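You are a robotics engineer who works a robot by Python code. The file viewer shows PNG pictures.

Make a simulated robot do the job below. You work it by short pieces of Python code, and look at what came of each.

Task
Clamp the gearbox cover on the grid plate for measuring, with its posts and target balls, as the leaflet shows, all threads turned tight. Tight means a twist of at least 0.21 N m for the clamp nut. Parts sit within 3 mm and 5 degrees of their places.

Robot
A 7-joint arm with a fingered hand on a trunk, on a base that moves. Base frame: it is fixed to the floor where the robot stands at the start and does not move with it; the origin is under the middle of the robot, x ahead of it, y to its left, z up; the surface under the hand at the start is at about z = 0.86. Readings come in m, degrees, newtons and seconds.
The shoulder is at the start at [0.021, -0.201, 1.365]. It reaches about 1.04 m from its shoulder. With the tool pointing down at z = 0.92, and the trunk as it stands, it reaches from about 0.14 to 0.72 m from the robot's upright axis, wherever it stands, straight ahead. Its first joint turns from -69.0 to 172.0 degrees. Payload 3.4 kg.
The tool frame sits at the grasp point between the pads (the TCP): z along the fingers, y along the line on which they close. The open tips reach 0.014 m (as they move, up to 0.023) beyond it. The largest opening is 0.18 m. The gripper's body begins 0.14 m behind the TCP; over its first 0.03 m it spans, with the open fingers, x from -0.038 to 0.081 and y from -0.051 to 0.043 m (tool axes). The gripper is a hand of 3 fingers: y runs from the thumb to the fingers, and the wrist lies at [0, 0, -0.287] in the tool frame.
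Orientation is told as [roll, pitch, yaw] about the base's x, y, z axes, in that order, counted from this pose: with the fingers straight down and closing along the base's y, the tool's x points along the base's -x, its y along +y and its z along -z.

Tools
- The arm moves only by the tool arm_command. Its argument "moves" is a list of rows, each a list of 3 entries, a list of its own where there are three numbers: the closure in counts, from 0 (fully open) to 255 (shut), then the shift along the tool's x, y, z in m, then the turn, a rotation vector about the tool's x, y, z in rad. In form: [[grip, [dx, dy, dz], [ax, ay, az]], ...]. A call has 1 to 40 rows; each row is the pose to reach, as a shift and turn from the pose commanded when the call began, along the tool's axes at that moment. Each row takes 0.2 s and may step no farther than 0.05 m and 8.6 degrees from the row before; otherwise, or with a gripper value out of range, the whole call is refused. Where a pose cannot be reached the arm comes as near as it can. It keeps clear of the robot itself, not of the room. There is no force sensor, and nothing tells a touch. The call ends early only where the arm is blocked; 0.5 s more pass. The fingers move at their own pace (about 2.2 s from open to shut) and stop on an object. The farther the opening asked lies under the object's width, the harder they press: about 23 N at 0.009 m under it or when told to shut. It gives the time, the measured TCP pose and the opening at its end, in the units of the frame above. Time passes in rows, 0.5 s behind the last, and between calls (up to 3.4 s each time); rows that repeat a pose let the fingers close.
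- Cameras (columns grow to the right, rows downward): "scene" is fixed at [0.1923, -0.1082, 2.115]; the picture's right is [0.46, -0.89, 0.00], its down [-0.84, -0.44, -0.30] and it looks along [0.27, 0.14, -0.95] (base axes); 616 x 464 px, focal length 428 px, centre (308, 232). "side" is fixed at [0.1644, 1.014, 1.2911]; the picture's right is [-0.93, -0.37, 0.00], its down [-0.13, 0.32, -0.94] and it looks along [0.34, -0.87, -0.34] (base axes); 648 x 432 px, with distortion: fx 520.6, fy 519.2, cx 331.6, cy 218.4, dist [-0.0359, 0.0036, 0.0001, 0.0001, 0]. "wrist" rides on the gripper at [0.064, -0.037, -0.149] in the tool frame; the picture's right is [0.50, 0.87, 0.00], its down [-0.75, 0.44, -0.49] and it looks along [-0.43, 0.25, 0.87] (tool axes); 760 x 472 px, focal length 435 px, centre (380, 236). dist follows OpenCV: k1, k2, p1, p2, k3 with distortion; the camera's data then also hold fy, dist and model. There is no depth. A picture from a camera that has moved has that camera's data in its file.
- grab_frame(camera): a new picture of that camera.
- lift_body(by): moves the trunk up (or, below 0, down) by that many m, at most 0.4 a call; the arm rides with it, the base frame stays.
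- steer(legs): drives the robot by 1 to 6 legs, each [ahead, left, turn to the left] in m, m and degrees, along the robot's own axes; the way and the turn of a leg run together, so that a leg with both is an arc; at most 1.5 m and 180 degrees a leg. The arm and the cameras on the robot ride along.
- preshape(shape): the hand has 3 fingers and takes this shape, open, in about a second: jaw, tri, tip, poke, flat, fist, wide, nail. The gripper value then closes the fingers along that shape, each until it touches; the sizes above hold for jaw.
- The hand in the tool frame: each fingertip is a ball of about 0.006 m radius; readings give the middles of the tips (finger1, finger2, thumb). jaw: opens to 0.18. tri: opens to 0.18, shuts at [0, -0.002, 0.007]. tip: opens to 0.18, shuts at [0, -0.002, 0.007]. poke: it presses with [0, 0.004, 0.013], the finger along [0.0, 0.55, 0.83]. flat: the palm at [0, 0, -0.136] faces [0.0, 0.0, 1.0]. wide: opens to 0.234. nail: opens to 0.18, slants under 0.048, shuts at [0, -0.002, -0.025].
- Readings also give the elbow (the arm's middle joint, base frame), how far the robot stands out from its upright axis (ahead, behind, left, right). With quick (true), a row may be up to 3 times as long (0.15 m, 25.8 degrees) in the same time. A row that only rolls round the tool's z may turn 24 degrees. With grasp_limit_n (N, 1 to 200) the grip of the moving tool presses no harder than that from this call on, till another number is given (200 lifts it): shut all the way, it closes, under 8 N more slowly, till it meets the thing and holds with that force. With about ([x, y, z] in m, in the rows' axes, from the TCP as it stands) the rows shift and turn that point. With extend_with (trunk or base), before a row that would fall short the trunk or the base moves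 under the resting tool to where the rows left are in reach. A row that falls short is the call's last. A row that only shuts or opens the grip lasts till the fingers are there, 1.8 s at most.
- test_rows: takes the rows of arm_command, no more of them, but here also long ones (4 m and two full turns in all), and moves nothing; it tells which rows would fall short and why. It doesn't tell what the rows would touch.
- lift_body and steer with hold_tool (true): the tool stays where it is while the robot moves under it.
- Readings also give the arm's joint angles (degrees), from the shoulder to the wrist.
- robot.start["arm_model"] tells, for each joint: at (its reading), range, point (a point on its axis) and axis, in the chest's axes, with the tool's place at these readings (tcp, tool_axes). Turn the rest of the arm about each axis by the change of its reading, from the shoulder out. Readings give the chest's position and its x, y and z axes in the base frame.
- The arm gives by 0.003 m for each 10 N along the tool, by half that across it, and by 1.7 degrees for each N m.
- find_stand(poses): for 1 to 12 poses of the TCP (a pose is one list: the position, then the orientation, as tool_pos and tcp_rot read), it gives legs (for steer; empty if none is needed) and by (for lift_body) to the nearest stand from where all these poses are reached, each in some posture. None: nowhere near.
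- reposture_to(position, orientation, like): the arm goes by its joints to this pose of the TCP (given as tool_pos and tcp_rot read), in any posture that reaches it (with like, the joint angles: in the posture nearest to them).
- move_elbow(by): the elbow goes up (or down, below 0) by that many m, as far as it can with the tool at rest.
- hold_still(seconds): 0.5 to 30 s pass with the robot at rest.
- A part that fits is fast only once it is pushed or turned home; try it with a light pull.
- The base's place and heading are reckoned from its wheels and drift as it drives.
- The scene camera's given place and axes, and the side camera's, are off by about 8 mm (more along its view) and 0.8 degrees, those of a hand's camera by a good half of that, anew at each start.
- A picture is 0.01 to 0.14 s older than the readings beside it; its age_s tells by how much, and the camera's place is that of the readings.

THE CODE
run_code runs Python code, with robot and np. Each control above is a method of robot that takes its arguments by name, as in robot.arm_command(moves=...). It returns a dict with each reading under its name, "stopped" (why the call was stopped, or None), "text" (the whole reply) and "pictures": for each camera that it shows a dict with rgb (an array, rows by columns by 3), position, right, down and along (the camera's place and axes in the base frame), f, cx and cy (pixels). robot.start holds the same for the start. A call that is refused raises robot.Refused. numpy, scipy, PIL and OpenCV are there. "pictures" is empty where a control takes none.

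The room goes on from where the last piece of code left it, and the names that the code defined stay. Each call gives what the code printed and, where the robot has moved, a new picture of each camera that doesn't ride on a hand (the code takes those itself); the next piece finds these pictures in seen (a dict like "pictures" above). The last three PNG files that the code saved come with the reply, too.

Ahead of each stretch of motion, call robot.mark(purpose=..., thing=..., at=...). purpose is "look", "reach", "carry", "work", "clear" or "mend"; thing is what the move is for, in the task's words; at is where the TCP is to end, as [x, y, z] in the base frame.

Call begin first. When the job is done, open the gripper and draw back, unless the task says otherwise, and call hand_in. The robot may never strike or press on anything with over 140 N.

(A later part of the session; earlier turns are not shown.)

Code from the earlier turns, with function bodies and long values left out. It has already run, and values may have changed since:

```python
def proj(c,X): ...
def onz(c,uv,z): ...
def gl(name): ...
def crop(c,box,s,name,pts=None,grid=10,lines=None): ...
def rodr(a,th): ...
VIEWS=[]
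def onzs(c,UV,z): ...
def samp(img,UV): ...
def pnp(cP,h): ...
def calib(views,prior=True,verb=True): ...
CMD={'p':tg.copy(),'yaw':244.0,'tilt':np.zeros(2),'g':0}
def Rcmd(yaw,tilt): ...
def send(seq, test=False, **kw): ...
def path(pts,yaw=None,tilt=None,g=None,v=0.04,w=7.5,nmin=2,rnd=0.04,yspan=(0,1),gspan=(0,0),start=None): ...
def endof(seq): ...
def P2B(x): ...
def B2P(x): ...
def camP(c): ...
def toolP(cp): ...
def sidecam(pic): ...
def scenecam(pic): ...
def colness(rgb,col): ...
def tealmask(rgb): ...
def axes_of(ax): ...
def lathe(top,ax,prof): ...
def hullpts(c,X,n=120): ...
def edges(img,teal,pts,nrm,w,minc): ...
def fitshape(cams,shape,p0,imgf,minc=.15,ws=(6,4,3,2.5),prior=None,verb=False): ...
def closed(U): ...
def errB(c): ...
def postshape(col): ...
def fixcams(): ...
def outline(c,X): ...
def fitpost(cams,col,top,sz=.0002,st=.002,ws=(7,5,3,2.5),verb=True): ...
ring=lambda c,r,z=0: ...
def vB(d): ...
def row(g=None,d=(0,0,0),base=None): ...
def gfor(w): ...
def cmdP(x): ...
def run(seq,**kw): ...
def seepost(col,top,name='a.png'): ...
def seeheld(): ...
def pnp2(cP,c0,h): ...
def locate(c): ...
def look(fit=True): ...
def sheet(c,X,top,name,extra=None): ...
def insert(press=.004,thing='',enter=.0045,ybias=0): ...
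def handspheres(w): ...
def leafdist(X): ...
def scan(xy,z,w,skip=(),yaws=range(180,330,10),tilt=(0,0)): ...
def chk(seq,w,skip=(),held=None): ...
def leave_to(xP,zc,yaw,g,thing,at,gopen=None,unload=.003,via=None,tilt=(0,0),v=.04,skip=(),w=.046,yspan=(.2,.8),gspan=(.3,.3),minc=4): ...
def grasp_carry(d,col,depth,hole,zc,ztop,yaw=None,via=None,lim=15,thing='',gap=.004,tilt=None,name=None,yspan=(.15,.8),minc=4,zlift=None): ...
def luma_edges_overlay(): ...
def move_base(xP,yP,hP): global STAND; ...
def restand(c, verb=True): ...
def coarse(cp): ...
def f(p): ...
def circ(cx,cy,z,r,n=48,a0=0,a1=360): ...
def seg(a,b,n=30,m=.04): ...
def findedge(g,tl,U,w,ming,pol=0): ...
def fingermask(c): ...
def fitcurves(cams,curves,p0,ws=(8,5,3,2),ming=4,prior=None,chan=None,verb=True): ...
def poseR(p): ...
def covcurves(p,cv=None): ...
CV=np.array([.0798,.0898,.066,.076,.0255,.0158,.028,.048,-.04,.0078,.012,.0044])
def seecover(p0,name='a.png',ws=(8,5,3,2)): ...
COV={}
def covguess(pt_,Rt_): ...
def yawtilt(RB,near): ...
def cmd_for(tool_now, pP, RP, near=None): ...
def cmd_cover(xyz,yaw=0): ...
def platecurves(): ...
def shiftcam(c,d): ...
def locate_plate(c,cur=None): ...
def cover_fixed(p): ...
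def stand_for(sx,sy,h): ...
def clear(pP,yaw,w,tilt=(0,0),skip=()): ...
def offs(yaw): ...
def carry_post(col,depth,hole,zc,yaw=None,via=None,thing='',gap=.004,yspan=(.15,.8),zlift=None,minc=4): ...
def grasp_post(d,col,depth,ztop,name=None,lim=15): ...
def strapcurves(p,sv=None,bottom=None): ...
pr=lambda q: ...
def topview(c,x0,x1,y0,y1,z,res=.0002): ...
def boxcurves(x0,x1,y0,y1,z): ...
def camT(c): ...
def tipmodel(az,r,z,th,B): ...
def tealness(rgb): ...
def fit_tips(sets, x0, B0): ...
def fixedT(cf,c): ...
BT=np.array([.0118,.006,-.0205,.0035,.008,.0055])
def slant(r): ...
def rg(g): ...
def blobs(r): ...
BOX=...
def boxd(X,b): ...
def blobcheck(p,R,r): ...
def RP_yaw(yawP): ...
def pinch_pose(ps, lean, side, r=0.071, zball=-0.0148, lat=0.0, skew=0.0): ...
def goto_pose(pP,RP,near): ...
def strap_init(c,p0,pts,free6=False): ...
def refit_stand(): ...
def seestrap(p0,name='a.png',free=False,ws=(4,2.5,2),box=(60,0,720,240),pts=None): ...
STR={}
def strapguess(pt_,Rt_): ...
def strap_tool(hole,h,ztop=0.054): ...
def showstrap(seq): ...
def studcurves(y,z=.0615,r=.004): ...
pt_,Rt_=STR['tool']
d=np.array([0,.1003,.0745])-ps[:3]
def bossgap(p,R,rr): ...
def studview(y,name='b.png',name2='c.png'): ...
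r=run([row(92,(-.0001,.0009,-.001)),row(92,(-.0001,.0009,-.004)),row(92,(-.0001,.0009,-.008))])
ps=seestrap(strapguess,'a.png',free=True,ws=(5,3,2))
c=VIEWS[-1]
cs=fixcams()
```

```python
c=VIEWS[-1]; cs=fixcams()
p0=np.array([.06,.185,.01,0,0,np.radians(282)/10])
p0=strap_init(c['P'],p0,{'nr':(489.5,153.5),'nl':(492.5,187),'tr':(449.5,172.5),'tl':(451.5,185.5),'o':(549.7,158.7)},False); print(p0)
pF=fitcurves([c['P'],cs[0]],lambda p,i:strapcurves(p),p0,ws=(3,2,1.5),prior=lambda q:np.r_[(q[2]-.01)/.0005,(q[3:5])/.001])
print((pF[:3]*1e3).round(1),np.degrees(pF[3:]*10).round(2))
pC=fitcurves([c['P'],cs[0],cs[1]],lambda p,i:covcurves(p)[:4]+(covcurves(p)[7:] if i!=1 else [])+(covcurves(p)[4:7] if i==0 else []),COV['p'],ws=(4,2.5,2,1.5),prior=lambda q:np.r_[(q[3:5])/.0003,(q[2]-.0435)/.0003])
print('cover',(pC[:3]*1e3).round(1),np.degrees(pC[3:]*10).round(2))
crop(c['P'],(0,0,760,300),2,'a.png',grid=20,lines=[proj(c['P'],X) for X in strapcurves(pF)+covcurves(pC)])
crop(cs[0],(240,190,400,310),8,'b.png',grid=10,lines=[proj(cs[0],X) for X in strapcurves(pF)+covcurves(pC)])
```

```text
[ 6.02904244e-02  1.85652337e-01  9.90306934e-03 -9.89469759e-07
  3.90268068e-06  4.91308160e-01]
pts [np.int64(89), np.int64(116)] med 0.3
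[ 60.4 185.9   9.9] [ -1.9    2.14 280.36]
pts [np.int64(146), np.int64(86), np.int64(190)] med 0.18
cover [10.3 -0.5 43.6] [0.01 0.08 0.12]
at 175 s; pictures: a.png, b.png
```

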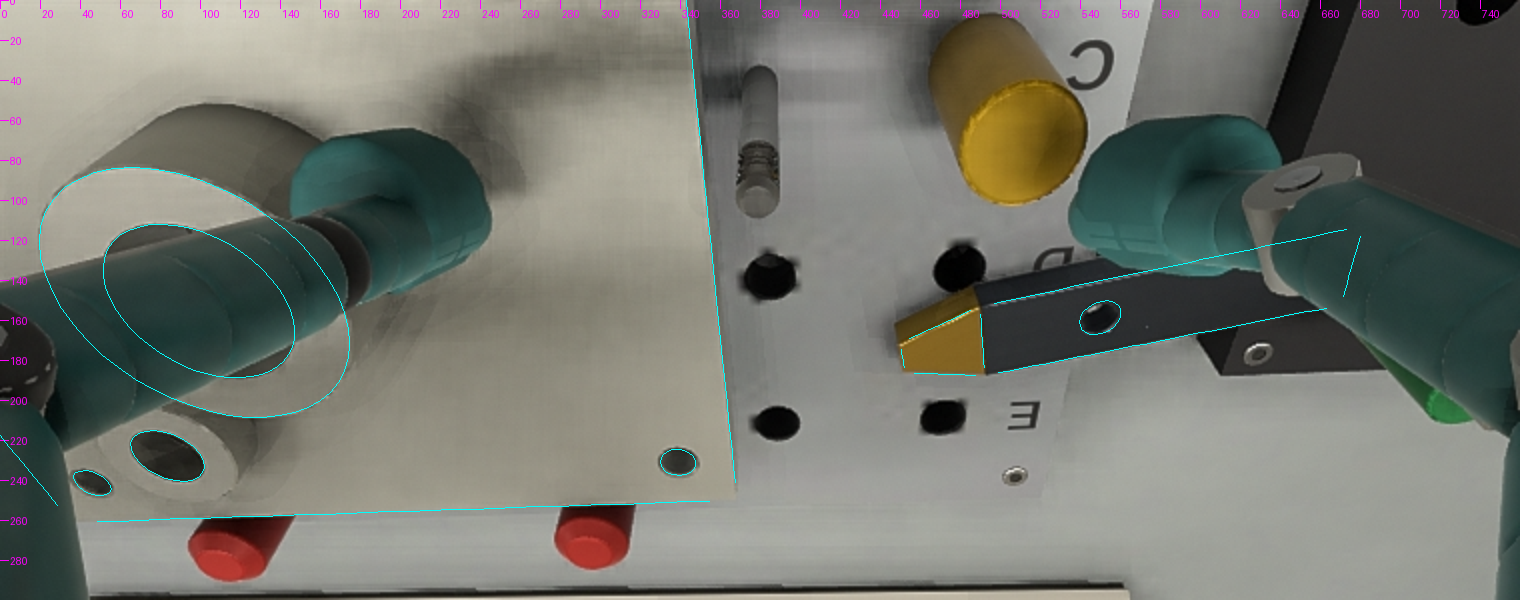

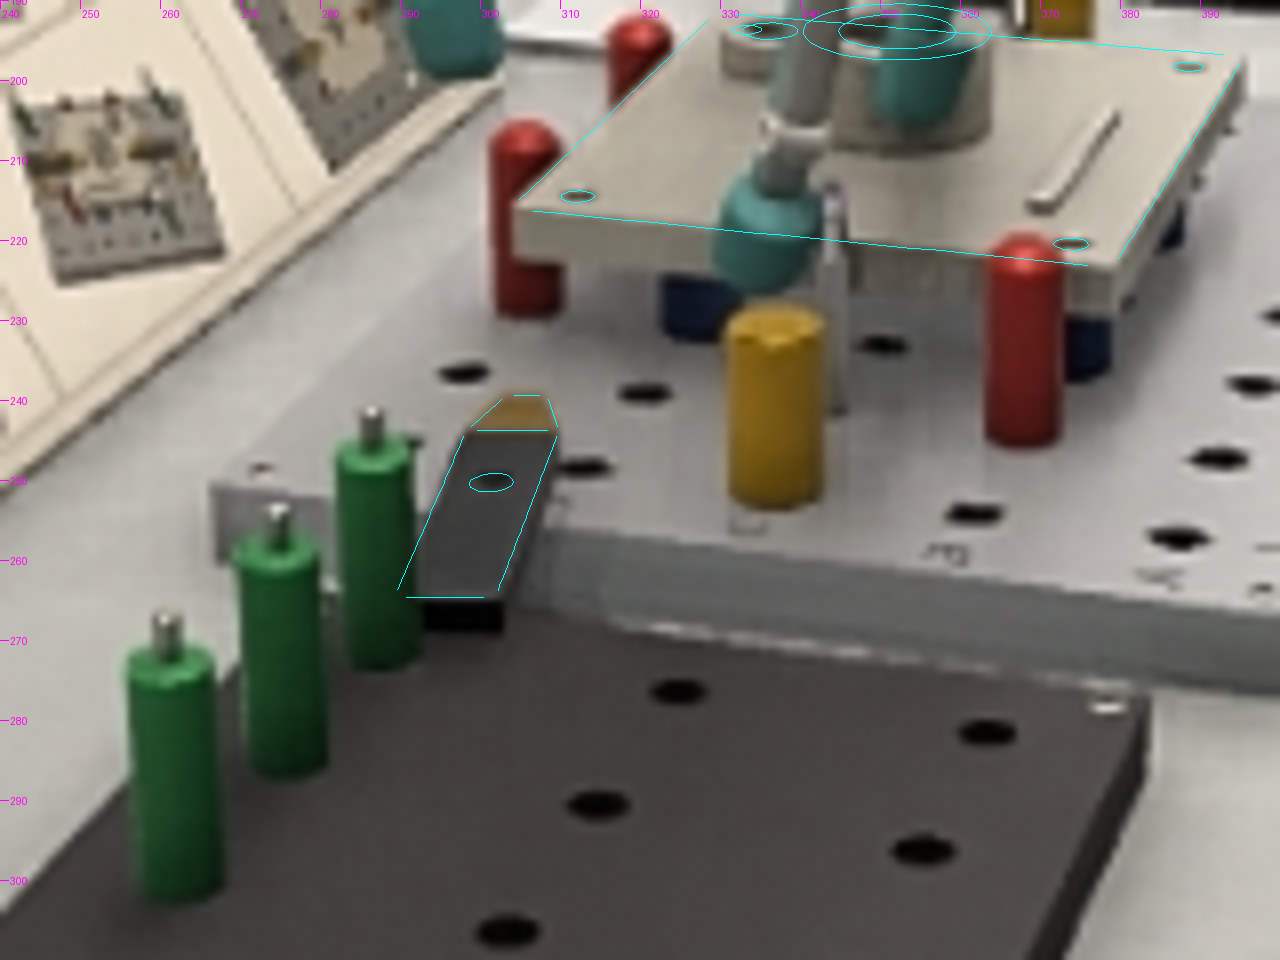

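```python
print(BT); print(BOX)
print('holder corner',onz(c['P'],(610.5,187.5),-.003),onz(c['P'],(656,60),-.003),onz(c['P'],(598,167.5),-.022))
for rr in (.02,.025,.03,.037):
    B=blobs(rr)[2] # thumb, along -y
    ball=np.array([0,-rr,np.interp(rr,[.014,.096],[.0018,.003])]); D=B-ball
    print('r',rr,'slant',round(np.degrees(slant(rr))),'low',(D[D[:,2].argmax()]*1e3).round(1))
    for lo in(0,.002,.004,.006,.008):
        m=D[:,2]>lo; n2=np.array([np.sin(np.radians(60)),.5,0])
        a=D[m][(D[m]@n2).argmax()]; b=D[m][D[m][:,1].argmax()]
        print('   below',lo,'60deg',round(a@n2*1e3,1),(a*1e3).round(1),'head on',(b*1e3).round(1))
```

```text
[ 0.0118  0.006  -0.0205  0.0035  0.008   0.0055]
{'plate': (-0.135, 0.135, -0.185, 0.185, 0.0), 'tray': (-0.141, 0.2, -0.474, -0.2255, -0.016), 'rail1': (0.048, 0.191, -0.305, -0.294, -0.003), 'rail2': (0.048, 0.191, -0.406, -0.394, -0.003), 'table': (-0.18, 0.52, -0.597, 0.6, -0.022)}
holder corner [ 0.09007165  0.23047841 -0.003     ] [ 0.01609976  0.22968693 -0.003     ] [ 0.08860398  0.22964317 -0.022     ]
r 0.02 slant 40 low [-0.  -9.9 10.8]
   below 0 60deg 7.7 [11.1 -3.8  0.5] head on [-0.   5.4  1.1]
   below 0.002 60deg 7.3 [10.  -2.6  2.4] head on [-0.   5.   2.2]
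   below 0.004 60deg 6.5 [10.3 -4.8  4.2] head on [-0.   3.7  4.1]
   below 0.006 60deg 5.0 [ 8.4 -4.5  6.3] head on [-3.8 -2.1  6.3]
   below 0.008 60deg 2.6 [ 7.  -7.   8.4] head on [-2.8 -4.4  8.1]
r 0.025 slant 38 low [ -0.  -10.3  10.4]
   below 0 60deg 7.7 [11.1 -3.8  0.4] head on [-0.   5.4  1.1]
   below 0.002 60deg 7.3 [10.  -2.7  2.3] head on [-0.   5.   2.2]
   below 0.004 60deg 6.4 [10.3 -4.9  4.1] head on [-0.   3.7  4.1]
   below 0.006 60deg 4.9 [ 8.4 -4.7  6.1] head on [-3.8 -2.3  6.2]
   below 0.008 60deg 2.5 [ 7.  -7.3  8.1] head on [ 2.8 -4.6  8. ]
r 0.03 slant 35 low [ -0.  -10.7  10. ]
   below 0 60deg 7.7 [11.1 -3.8  0.2] head on [-0.   5.4  1.1]
   below 0.002 60deg 7.3 [10.  -2.8  2.2] head on [-0.   5.   2.2]
   below 0.004 60deg 5.8 [ 8.5 -3.   4.6] head on [-0.   3.7  4.1]
   below 0.006 60deg 4.1 [ 8.1 -5.9  6.6] head on [ 3.8 -2.6  6.1]
   below 0.008 60deg 1.5 [ 5.2 -6.   8. ] head on [ 2.4 -5.3  8. ]
r 0.037 slant 31 low [ -0.  -11.4   9.2]
   below 0 60deg 7.4 [ 8.9 -0.6  0.6] head on [-0.   5.4  1.1]
   below 0.002 60deg 6.8 [10.2 -4.1  2.7] head on [-0.   5.   2.2]
   below 0.004 60deg 5.6 [ 8.5 -3.4  4.3] head on [-0.   3.7  4.1]
   below 0.006 60deg 3.8 [ 8.1 -6.4  6.1] head on [-3.8 -3.4  6.2]
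   below 0.008 60deg -0.1 [ 5.5 -9.7  8.2] head on [ 0.5 -6.6  8. ]
at 175 s; pictures: none, as the robot has not moved
```

```python
def side_pose(ps,s0,side,zball,roll=0.,pitch=0.,n0=.007):
    # finger2 alone on the strap's left (side=+1) or right (-1); zball: height of the two other balls
    h=ps[5]*10; ax=np.array([np.cos(h),np.sin(h),0]); n=np.array([-ax[1],ax[0],0])*side
    R=rodr(np.cross([0,0,1],n),np.radians(roll))@rodr(np.cross([0,0,1],ax),np.radians(pitch))@RP_yaw(np.degrees(h)+90*side-30)
    M=ps[:3]+ax*s0-n*(n0+.012); M[2]=zball
    return M-R@np.array([np.cos(np.radians(-30))*.012,np.sin(np.radians(-30))*.012,.002]),R
BOX['holder']=(-.12,.09,.23,.45,-.003)
pg,Rg=side_pose(pF,-.025,1,.0095,roll=4,pitch=0); print(pg)
for rr in(.036,.024):
    print([( (pg+B@Rg.T).mean(0)*1e3).round(1) for B in blobs(rr)],blobcheck(pg,Rg,rr))
pb,y_,t_=goto_pose(pg+[0,0,.024],Rg,340); print(y_,t_)
cur=B2P(CMD['p'])
seq=path([cmdP([.034,.115,.098]),cmdP([pg[0],pg[1]-.005,.092]),pb],yaw=y_,tilt=t_,g=168,v=.03,yspan=(.1,.7),gspan=(.15,.5),rnd=.03)
for s in seq:
    q=B2P(s[1]); w_=2*rg(s[0])-.012; print((q*1e3).round(0),round(s[0]),clear(q,s[2],w_,s[3]))
print(send(seq,test=True))
```

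```text
[0.04912418 0.20922026 0.01065805]
[array([ 23.9, 238.7,   9.5]), array([ 87. , 216.1,   5.4]), array([ 36. , 172.7,   9.5])] [{'holder': np.float64(3.9)}, {'holder': np.float64(4.7)}, {'plate': np.float64(0.9)}]
[array([ 31.7, 229.5,   8.9]), array([ 75.2, 214. ,   6.1]), array([ 40. , 184. ,   8.9])] [{'holder': np.float64(2.4)}, {'holder': np.float64(6.2)}, {'plate': np.float64(-0.6)}]
345.41825972965154 [-1.06345342  3.8560429 ]
[ 28. 106.  80.] 92 ('boss', np.float64(12.2))
[ 32. 120.  93.] 114 ('stud2', np.float64(28.3))
[ 36. 147.  96.] 141 ('stud2', np.float64(22.0))
[ 41. 173.  94.] 168 ('stud2', np.float64(37.7))
[ 45. 198.  86.] 168 ('C1', np.float64(34.3))
[ 46. 208.  62.] 168 ('C1', np.float64(18.7))
[ 46. 210.  41.] 168 ('C1', np.float64(10.5))
[ 46. 211.  35.] 168 ('C1', np.float64(9.6))
every row is in reach
at 175 s; pictures: scene, side
```

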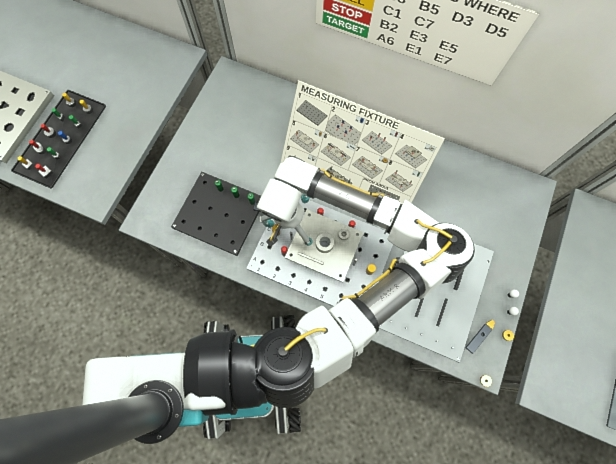

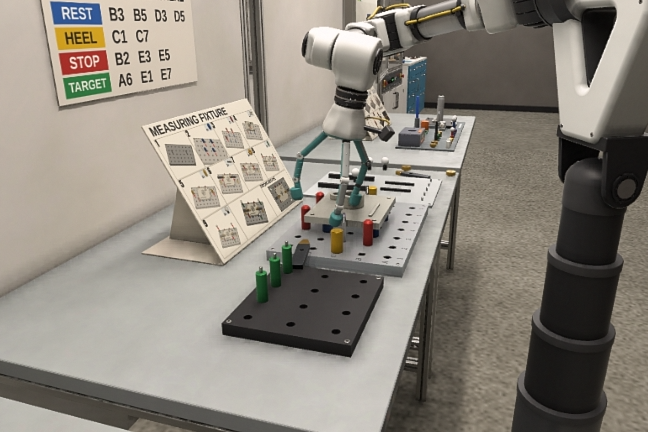

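```python
pg,Rg=side_pose(pF,-.025,1,.0085,roll=4,pitch=-2.5); print(pg)
print([( (pg+B@Rg.T).mean(0)*1e3).round(1) for B in blobs(.024)],blobcheck(pg,Rg,.024))
pb,y_,t_=goto_pose(pg+[0,0,.02],Rg,340)
seq=path([cmdP([.034,.115,.098]),cmdP([pg[0]+.002,pg[1]-.005,.092]),pb],yaw=y_,tilt=t_,g=168,v=.03,yspan=(.1,.7),gspan=(.15,.5),rnd=.03)
print(chk(seq,.06))
robot.mark(purpose='mend',thing='clamp strap',at=[float(x) for x in cmdP(pg)])
r=run(seq); print(r['fingertips'])
c=look(); pt_,Rt_=toolP(c['P']); print(pt_-pg)
crop(c['P'],(0,0,760,472),2,'a.png',grid=40,lines=[proj(c['P'],X) for X in strapcurves(pF)]+[proj(c['P'],circ(*gl(k)[:2],0,.0065,20)) for k in('D1','E1','E2')])
```

```text
[0.04910835 0.20930605 0.00965615]
[array([ 31.6, 229.5,   6.9]), array([ 75.2, 214. ,   5.1]), array([ 40.1, 184. ,   8.9])] [{'holder': np.float64(0.1)}, {'holder': np.float64(5.6)}, {'plate': np.float64(-0.3)}]
('C1', 10.0, 7)
{'stopped': None, 'time': 176.8, 'tool_pos': [0.5404, 0.2171, 0.9191], 'tcp_rot': [-4.2, 1.9, -14.4], 'grip_width': 0.061} q [73.5, 42.5, -89.4, 93.5, -100.8, 84.1, -171.7]
[[0.0325, 0.0181, 0.0072], [-0.0319, 0.019, 0.0072], [-0.0002, -0.0375, 0.0075]]
holes 2 rms 0.001 tool shift mm [ 0.4 -1.2  0.5]
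[ 0.00013866 -0.00069763  0.02060145]
at 177 s; pictures: scene, side, a.png
```

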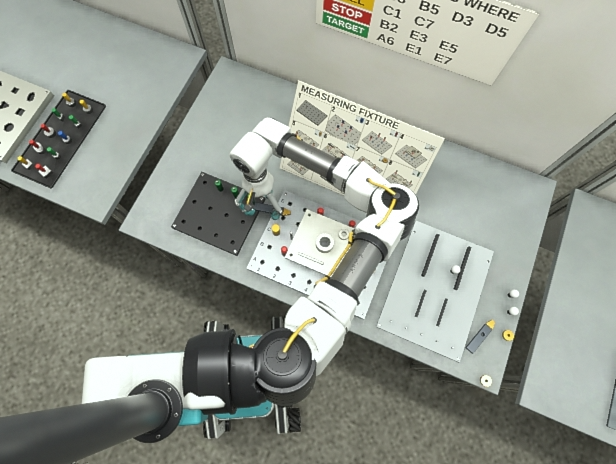

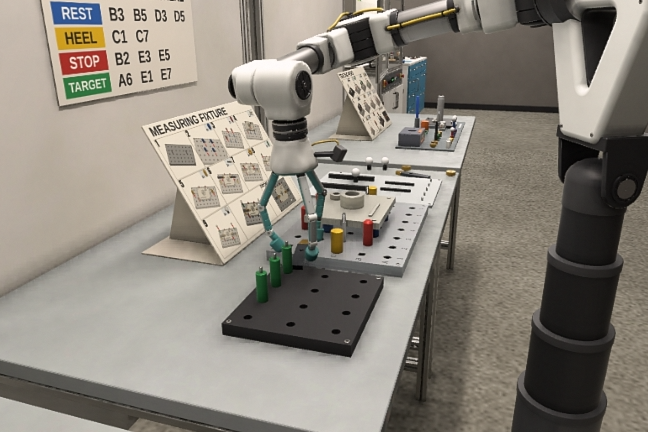

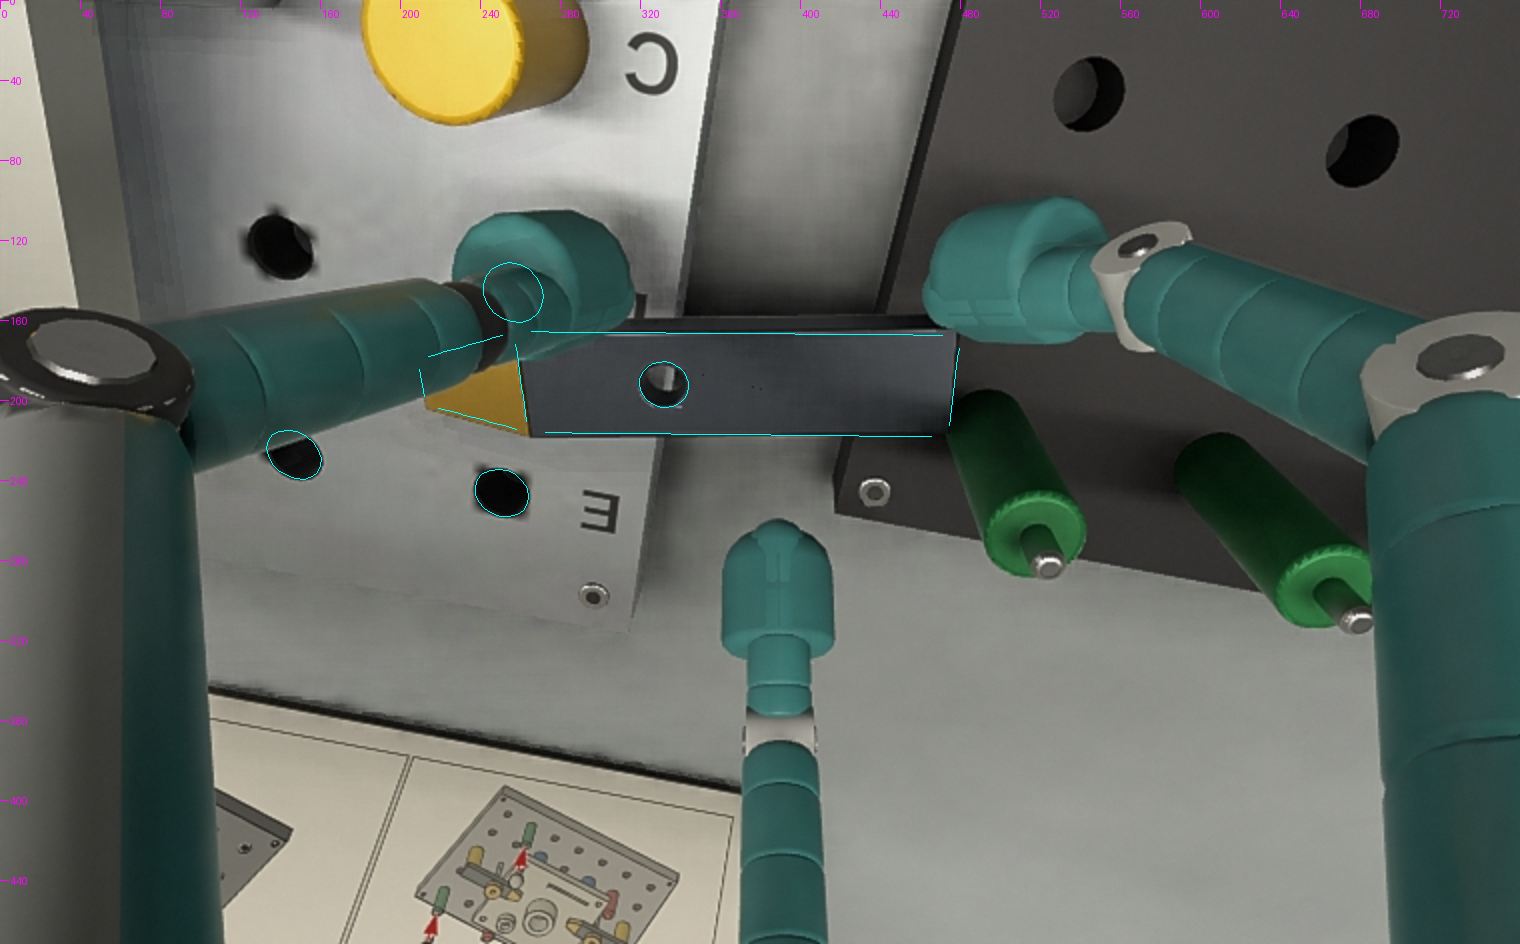

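```python
pF2=fitcurves([c['P']],lambda p,i:strapcurves(p),pF,ws=(4,2.5,2),prior=lambda q:np.r_[(q[2]-.01)/.0005,(q[3:5]-np.array([-.0035,-.0006]))/.001])
print((pF2[:3]*1e3).round(1),np.degrees(pF2[3:]*10).round(2))
pg,Rg=side_pose(pF2,-.025,1,.0085,roll=4,pitch=-2.5); d=pg+[0,0,-.0035]-pt_; print(d)
r=run([row(168,d*[.7,.7,.35]),row(168,d*[1,1,.7]),row(168,d*[1,1,.9]),row(168,d)]); print(r['fingertips'])
c=look(); pt_,Rt_=toolP(c['P']); print(pt_-pg, errB() if False else '', np.array(r['tool_pos'])-CMD['p'])
print(blobcheck(pt_,Rt_,.0365))
crop(c['P'],(160,40,600,340),3.5,'a.png',grid=40,lines=[proj(c['P'],X) for X in strapcurves(pF2)])
cs=fixcams(); crop(cs[0],(260,220,350,290),12,'b.png')
```

```text
pts [np.int64(119)] med 0.21
[ 61.2 185.5   9. ] [ 7.0000e-02 -2.3100e+00  2.8201e+02]
[-5.38045957e-05 -2.64085395e-06 -2.41014543e-02]
{'stopped': None, 'time': 178.0, 'tool_pos': [0.5401, 0.2192, 0.8947], 'tcp_rot': [-4.2, 1.9, -14.4], 'grip_width': 0.061} q [76.0, 41.3, -96.4, 91.5, -99.1, 78.5, -171.8]
[[0.0325, 0.0181, 0.0072], [-0.0319, 0.019, 0.0072], [-0.0002, -0.0375, 0.0075]]
holes 2 rms 0.014 tool shift mm [-0.6 -0.6  0.1]
[ 0.00100316  0.00104896 -0.00230012]  [0.00278015 0.00061082 0.00110269]
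[{'holder': np.float64(-1.4)}, {'table': np.float64(14.9), 'holder': np.float64(3.1)}, {'plate': np.float64(-0.5)}]
at 178 s; pictures: scene, side, a.png, b.png
```

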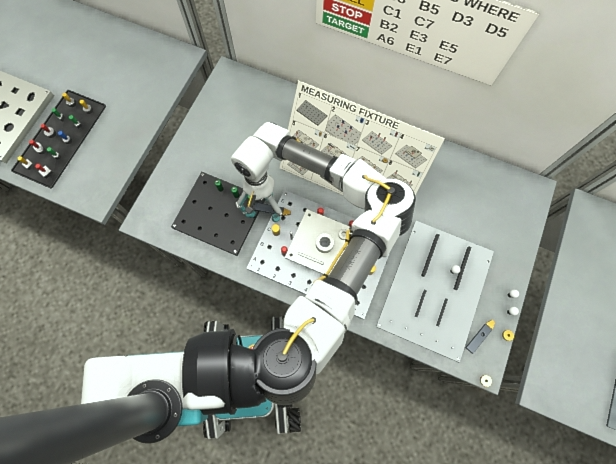

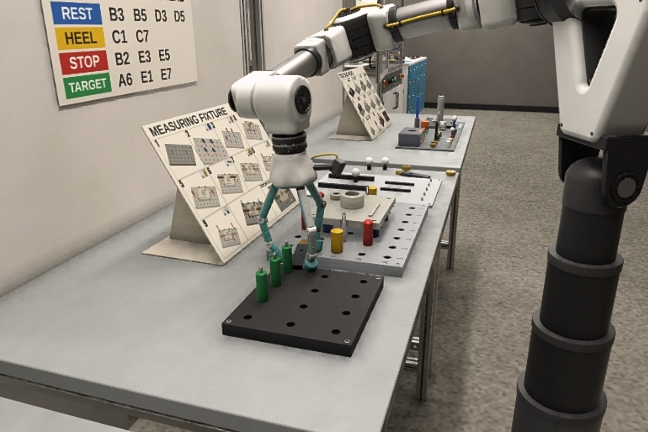

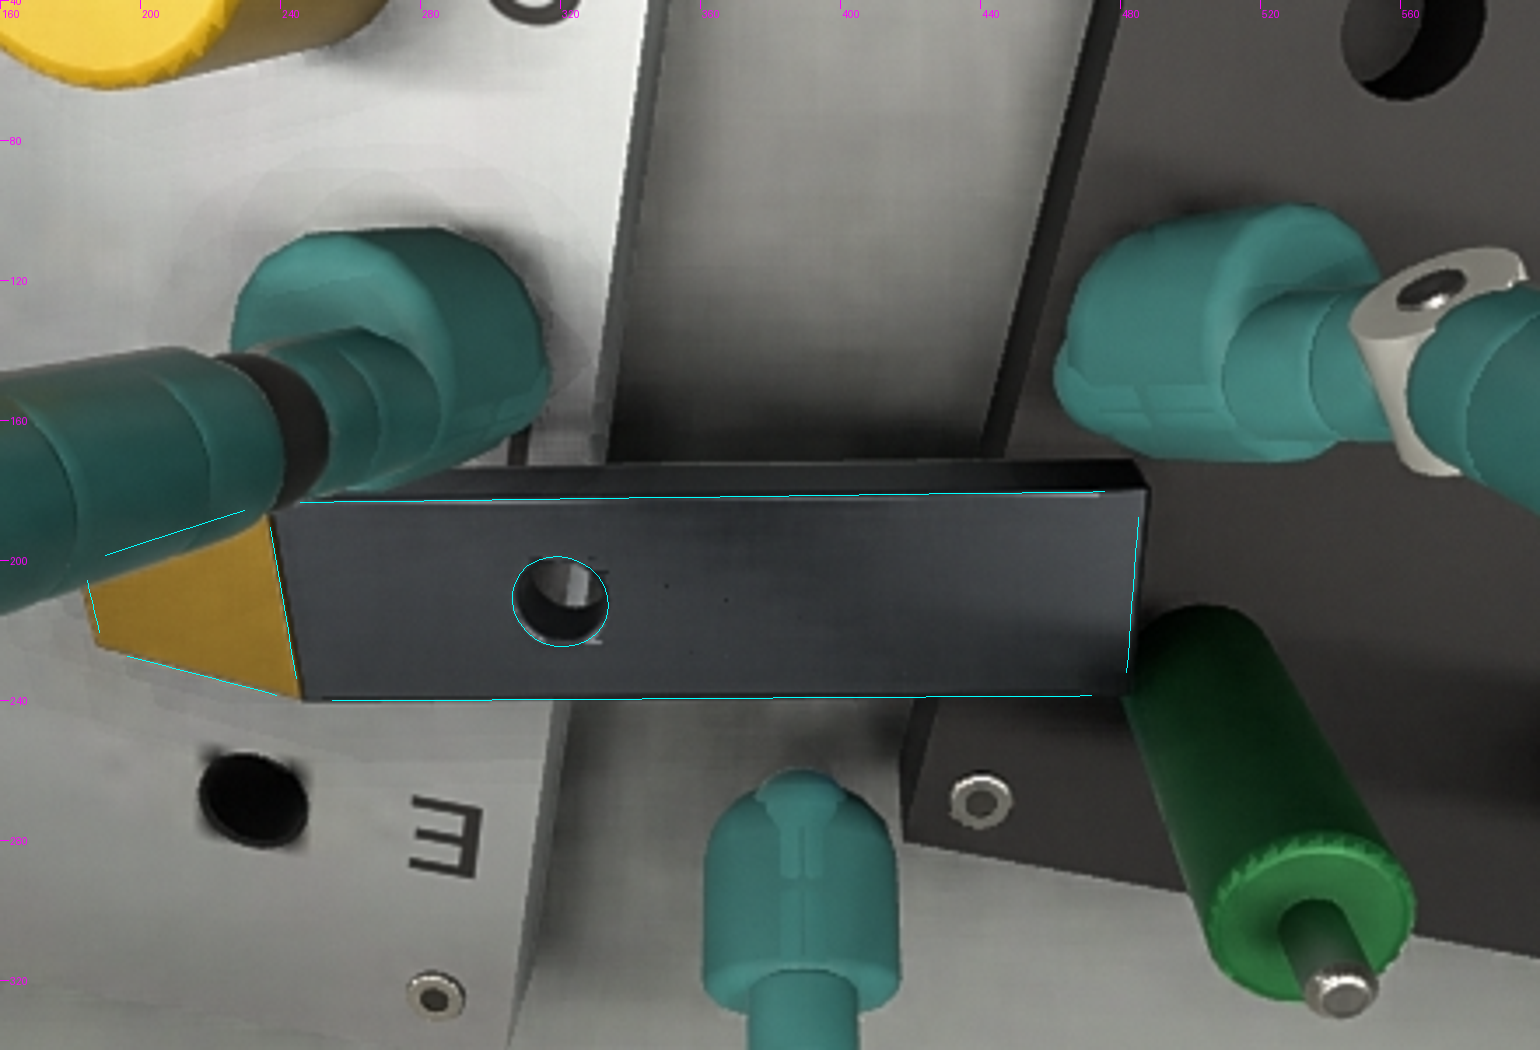

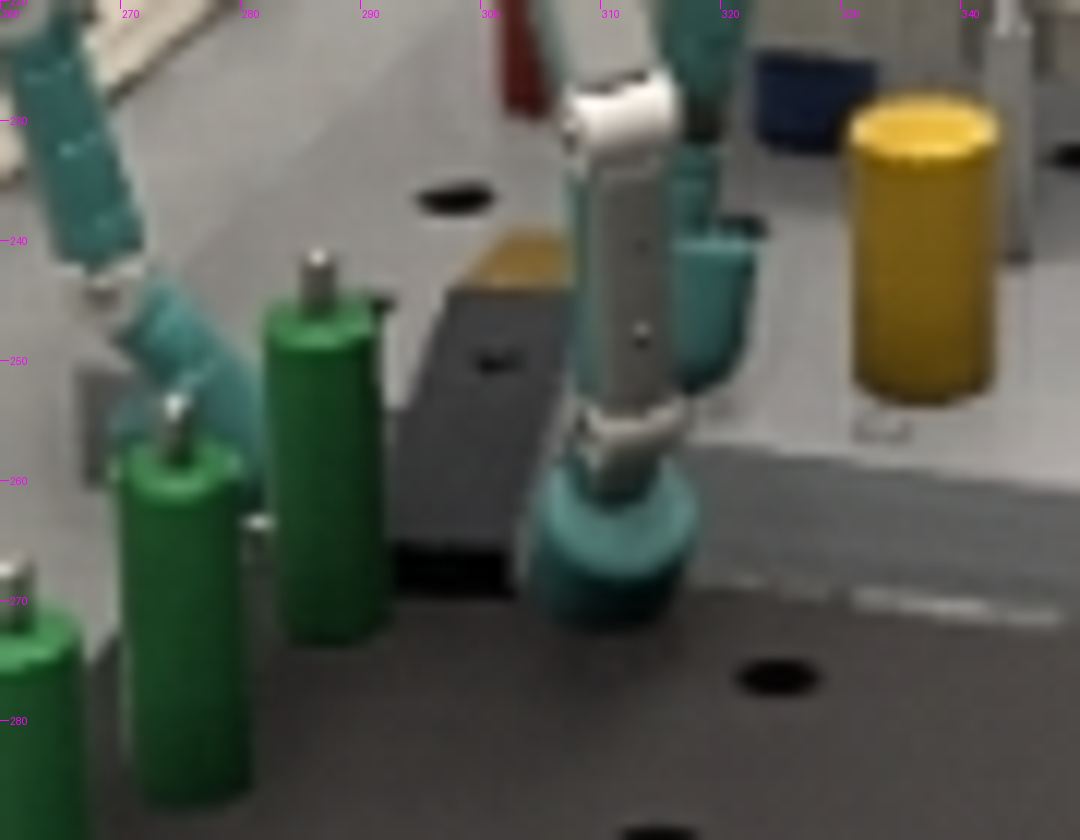

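```python
z0=r['tool_pos'][2]; c0=c
r=run([row(168,(0,0,-.002)),row(168,(0,0,-.0035))]); print(r['fingertips'], r['tool_pos'][2]-z0)
c=look(); pt_,Rt_=toolP(c['P']); print(pt_-pg, np.array(r['tool_pos'])-CMD['p'])
print(blobcheck(pt_,Rt_,.0365))
crop(c['P'],(160,40,600,340),3.5,'a.png',grid=40,lines=[proj(c['P'],X) for X in strapcurves(pF2)])
cs=fixcams(); crop(cs[0],(260,220,350,290),12,'b.png')
```

```text
{'stopped': None, 'time': 178.8, 'tool_pos': [0.5404, 0.2203, 0.8933], 'tcp_rot': [-3.9, 2.2, -14.3], 'grip_width': 0.0605} q [76.9, 41.1, -98.0, 91.2, -98.1, 77.3, -171.9]
[[0.0309, 0.0173, 0.0071], [-0.0319, 0.019, 0.0072], [-0.0002, -0.0375, 0.0075]] -0.0014000000000000679
no holes
[ 7.55971305e-05  2.95744153e-03 -3.30107758e-03] [0.00308015 0.00171082 0.00320269]
[{'holder': np.float64(-2.0)}, {'table': np.float64(13.7), 'holder': np.float64(1.0)}, {'plate': np.float64(-1.7)}]
at 179 s; pictures: scene, side, a.png, b.png
```

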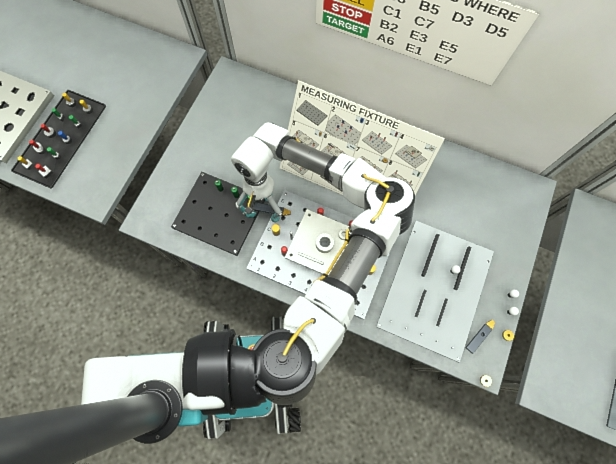

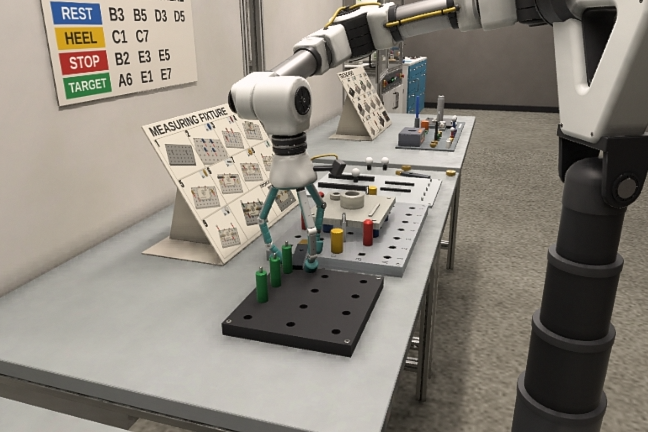

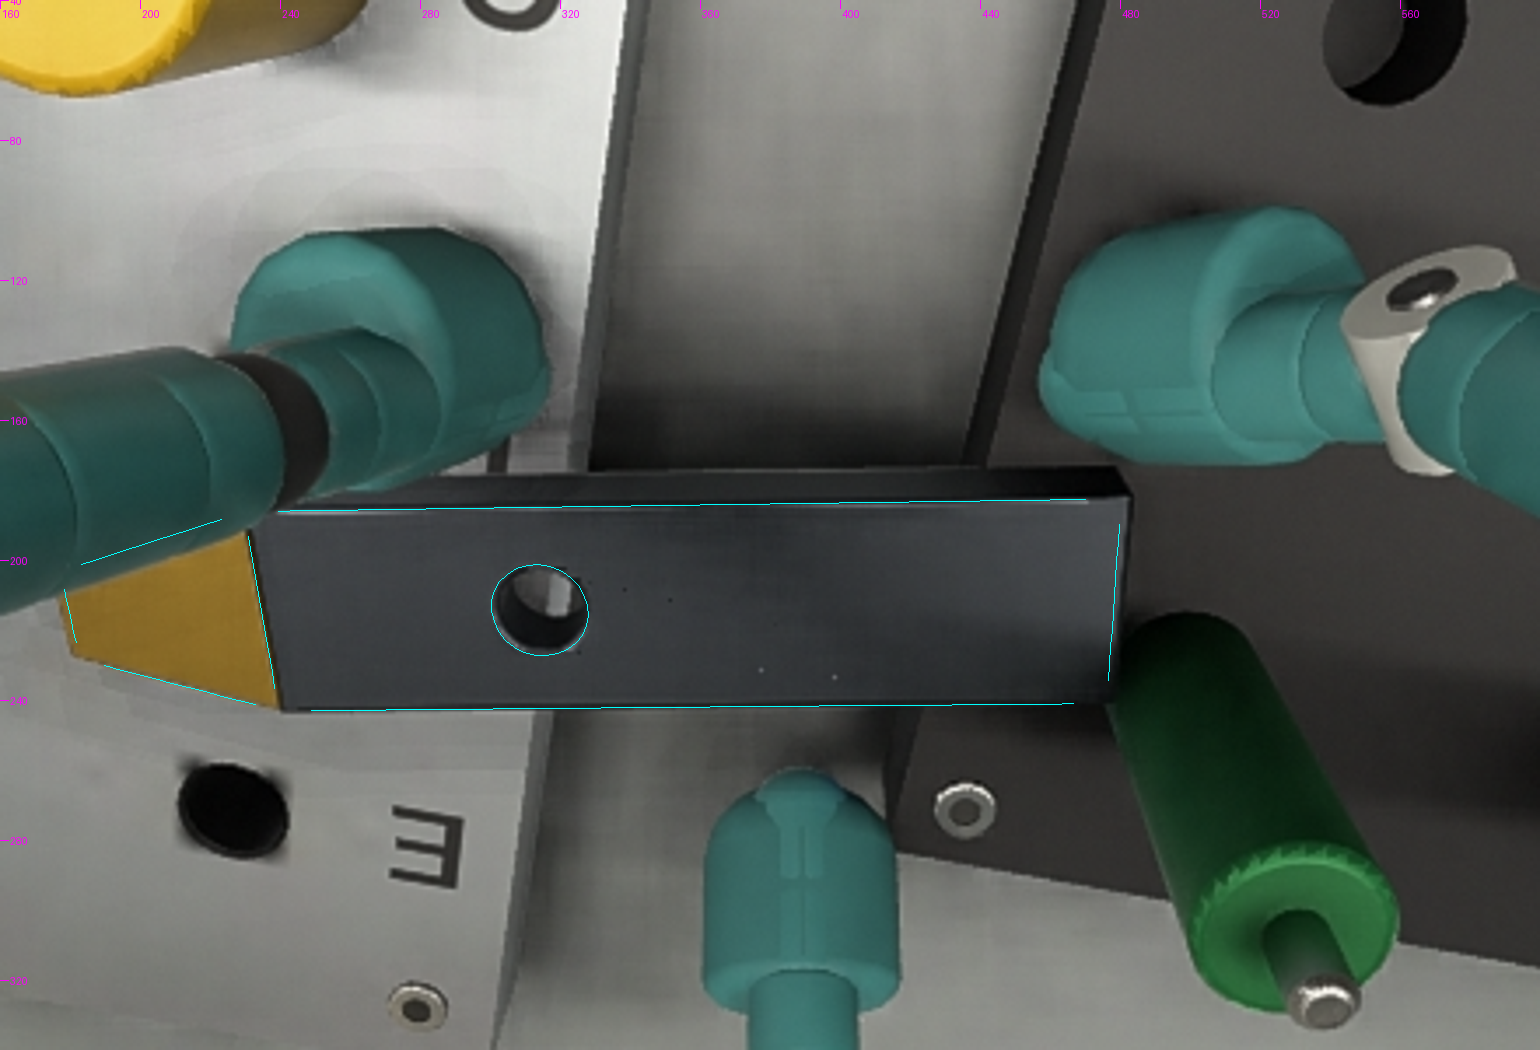

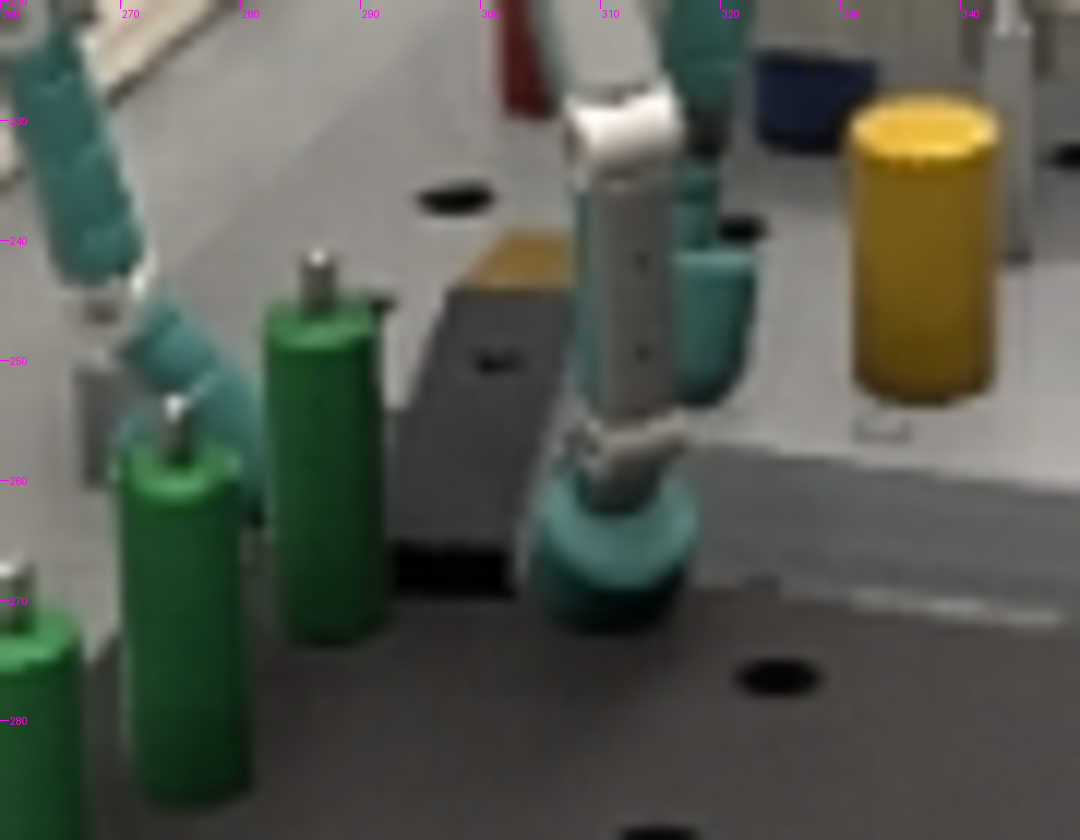

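```python
dd=(0,-.0015,.002)
r=run([row(168,dd),row(255,dd),row(255,dd)],grasp_limit_n=15); print(r['fingertips'], np.array(r['tool_pos'])-CMD['p'])
ps=seestrap(pF2,'a.png',free=True,ws=(8,5,3,2),box=(160,80,560,320))
pt_,Rt_=STR['tool']; print(blobcheck(pt_,Rt_,.024))
def ballsin(r):
    # fingertip balls in the strap's frame (mm)
    return [((STR['R'].T@(np.array(t)-[0,0,.0048]-STR['t']))*1e3).round(1) for t in r['fingertips']]
print(ballsin(r))
cs=fixcams(); crop(cs[0],(260,220,350,290),12,'b.png')
```

```text
{'stopped': None, 'time': 180.8, 'tool_pos': [0.5396, 0.2186, 0.8941], 'tcp_rot': [-4.1, 2.0, -14.5], 'grip_width': 0.0304} q [77.1, 41.3, -98.1, 91.6, -98.3, 77.5, -171.7]
[[0.0169, 0.0089, 0.008], [-0.0211, 0.0124, 0.0083], [0.0002, -0.022, 0.0073]] [0.00214801 0.00150499 0.00200269]
holes 2 rms 0.007 tool shift mm [ 0.8 -0.1 -1.3]
pts [np.int64(87)] med 0.4
strap [ 61.6 185.7   9.1] [-1.1100e+00 -5.0000e-02  2.8193e+02] tool [ 49.6 208.8   5.7] in tool [-18.9 -18.1  -2.8]
[{'holder': np.float64(-4.0)}, {'table': np.float64(12.9), 'holder': np.float64(4.4)}, {'plate': np.float64(-4.3)}]
[array([-41.5, -17. ,  -5.9]), array([-24.7,  17.3,  -8.1]), array([ -6.4, -18.6,  -4.3])]
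at 181 s; pictures: scene, side, a.png, b.png
```

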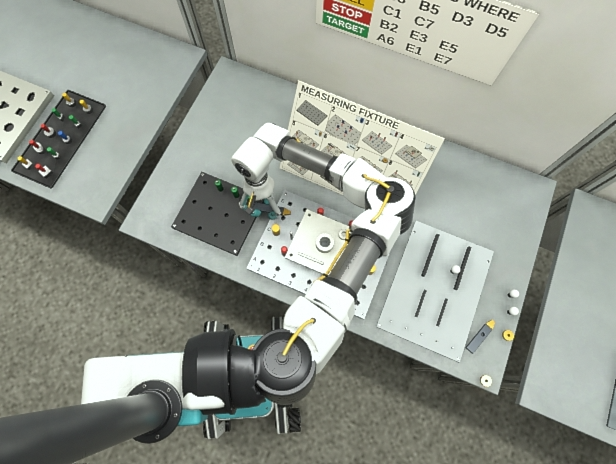

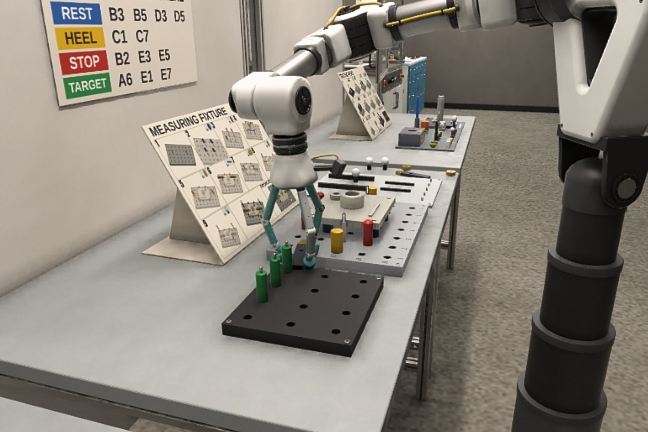

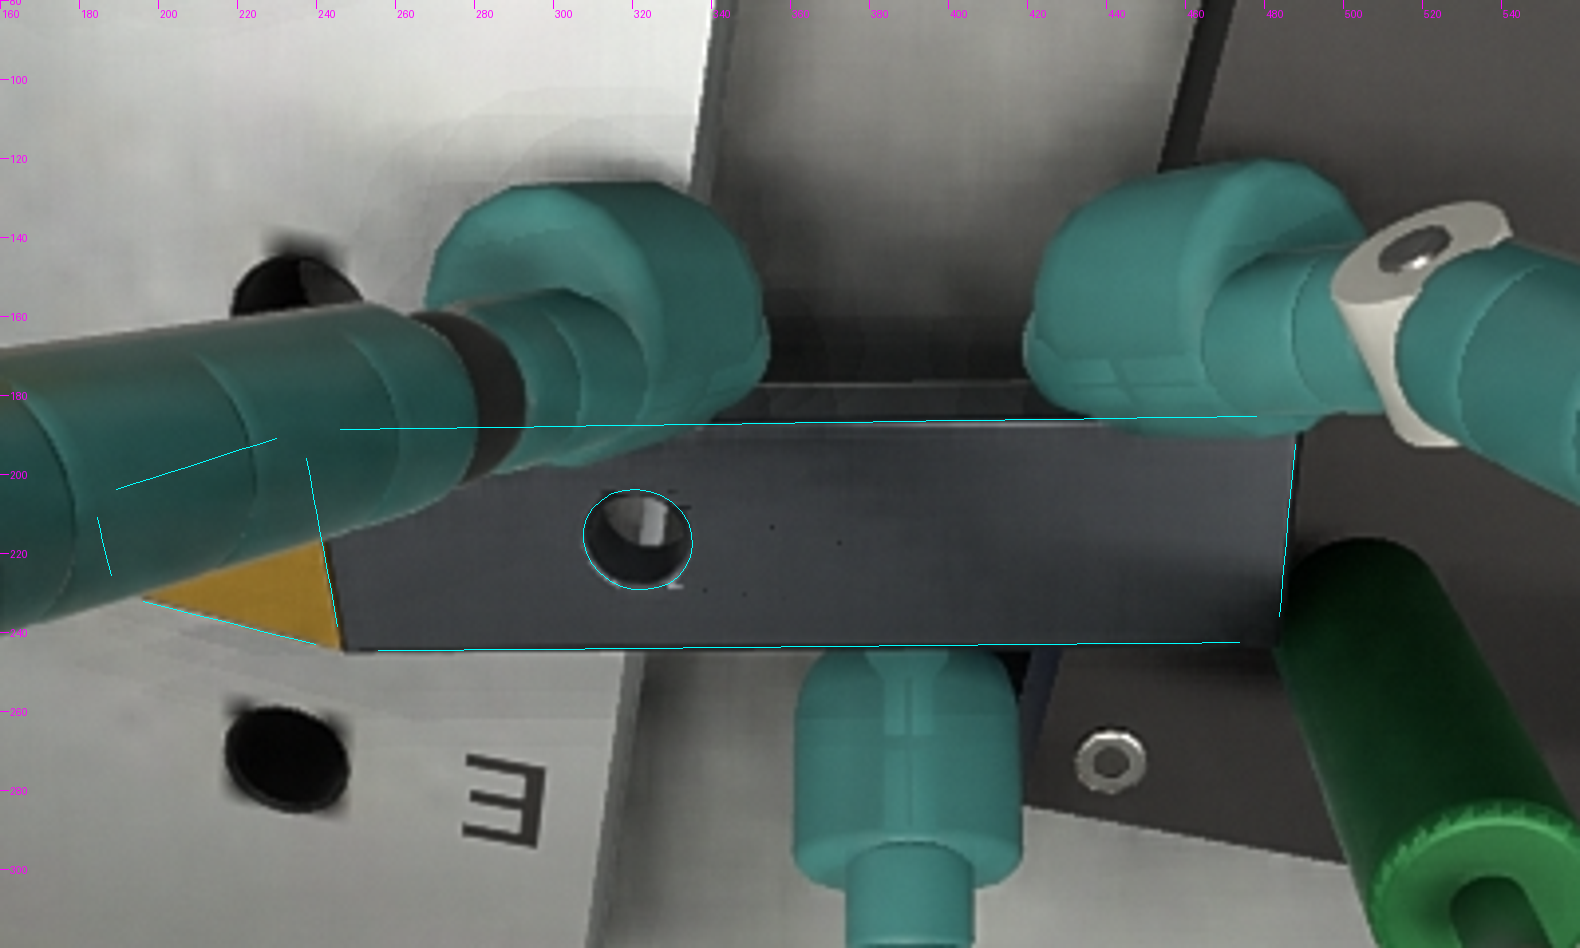

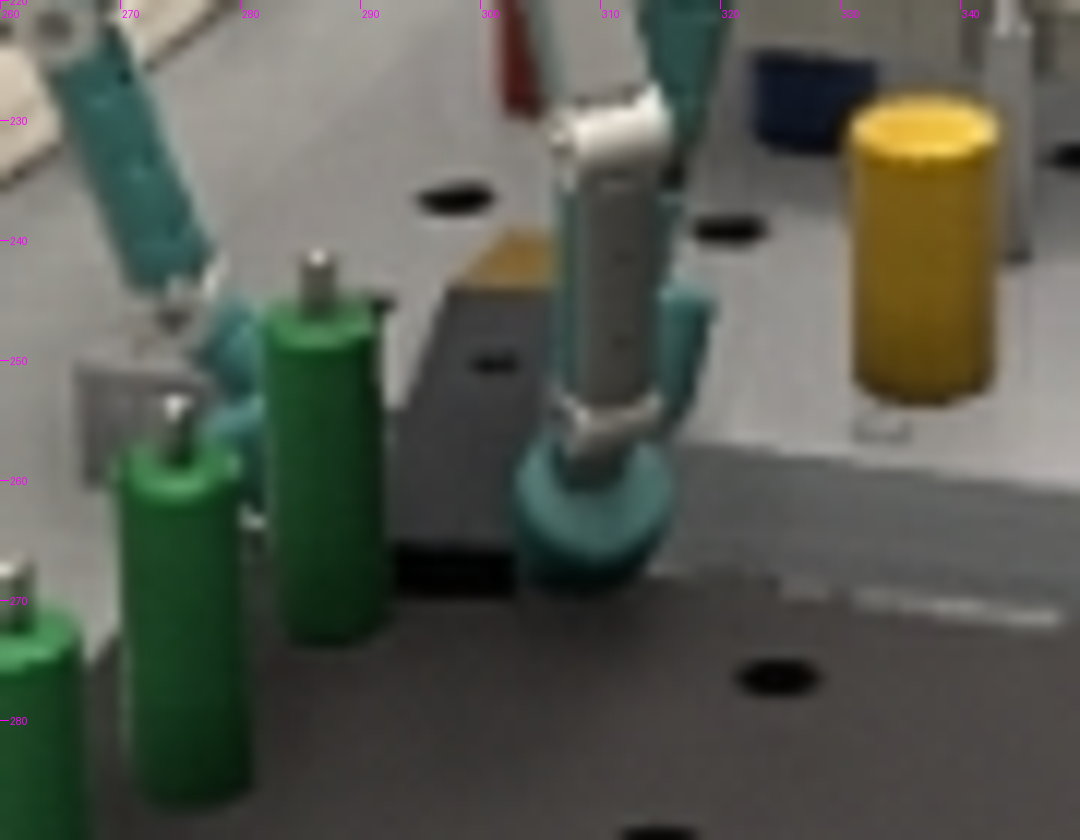

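```python
robot.mark(purpose='carry',thing='clamp strap',at=[float(x) for x in cmdP([-.007,.124,.052])])
r=run([row(255,(0,-.0005,.004)),row(255,(0,-.003,.011)),row(255,(0,-.004,.022)),row(255,(0,-.004,.03))]); print(r['fingertips'])
ps=seestrap(strapguess,'a.png',free=True,ws=(8,5,3,2),box=(160,80,560,320)); print(ballsin(r))
cs=fixcams(); crop(cs[0],(260,205,350,275),12,'b.png',lines=[proj(cs[0],X) for X in strapcurves(ps)])
```

```text
{'stopped': None, 'time': 182.3, 'tool_pos': [0.5424, 0.2143, 0.9233], 'tcp_rot': [-4.1, 2.0, -14.5], 'grip_width': 0.0236} q [79.3, 42.9, -97.0, 94.1, -96.8, 80.0, -171.3]
[[0.0056, -0.0029, 0.0026], [-0.023, 0.0121, 0.008], [0.0, -0.0107, 0.0039]]
holes 2 rms 0.007 tool shift mm [ 0.5 -0.7 -0.2]
pts [np.int64(43)] med 0.19
strap [ 63.  181.4  38.8] [ -2.41   0.95 -82.2 ] tool [ 50.3 204.3  34.9] in tool [-19.4 -17.6  -3.3]
[array([-24.5, -15.6,  -0.7]), array([-24.8,  16.5,  -7.4]), array([-15. , -14.2,  -1.9])]
at 182 s; pictures: scene, side, a.png, b.png
```

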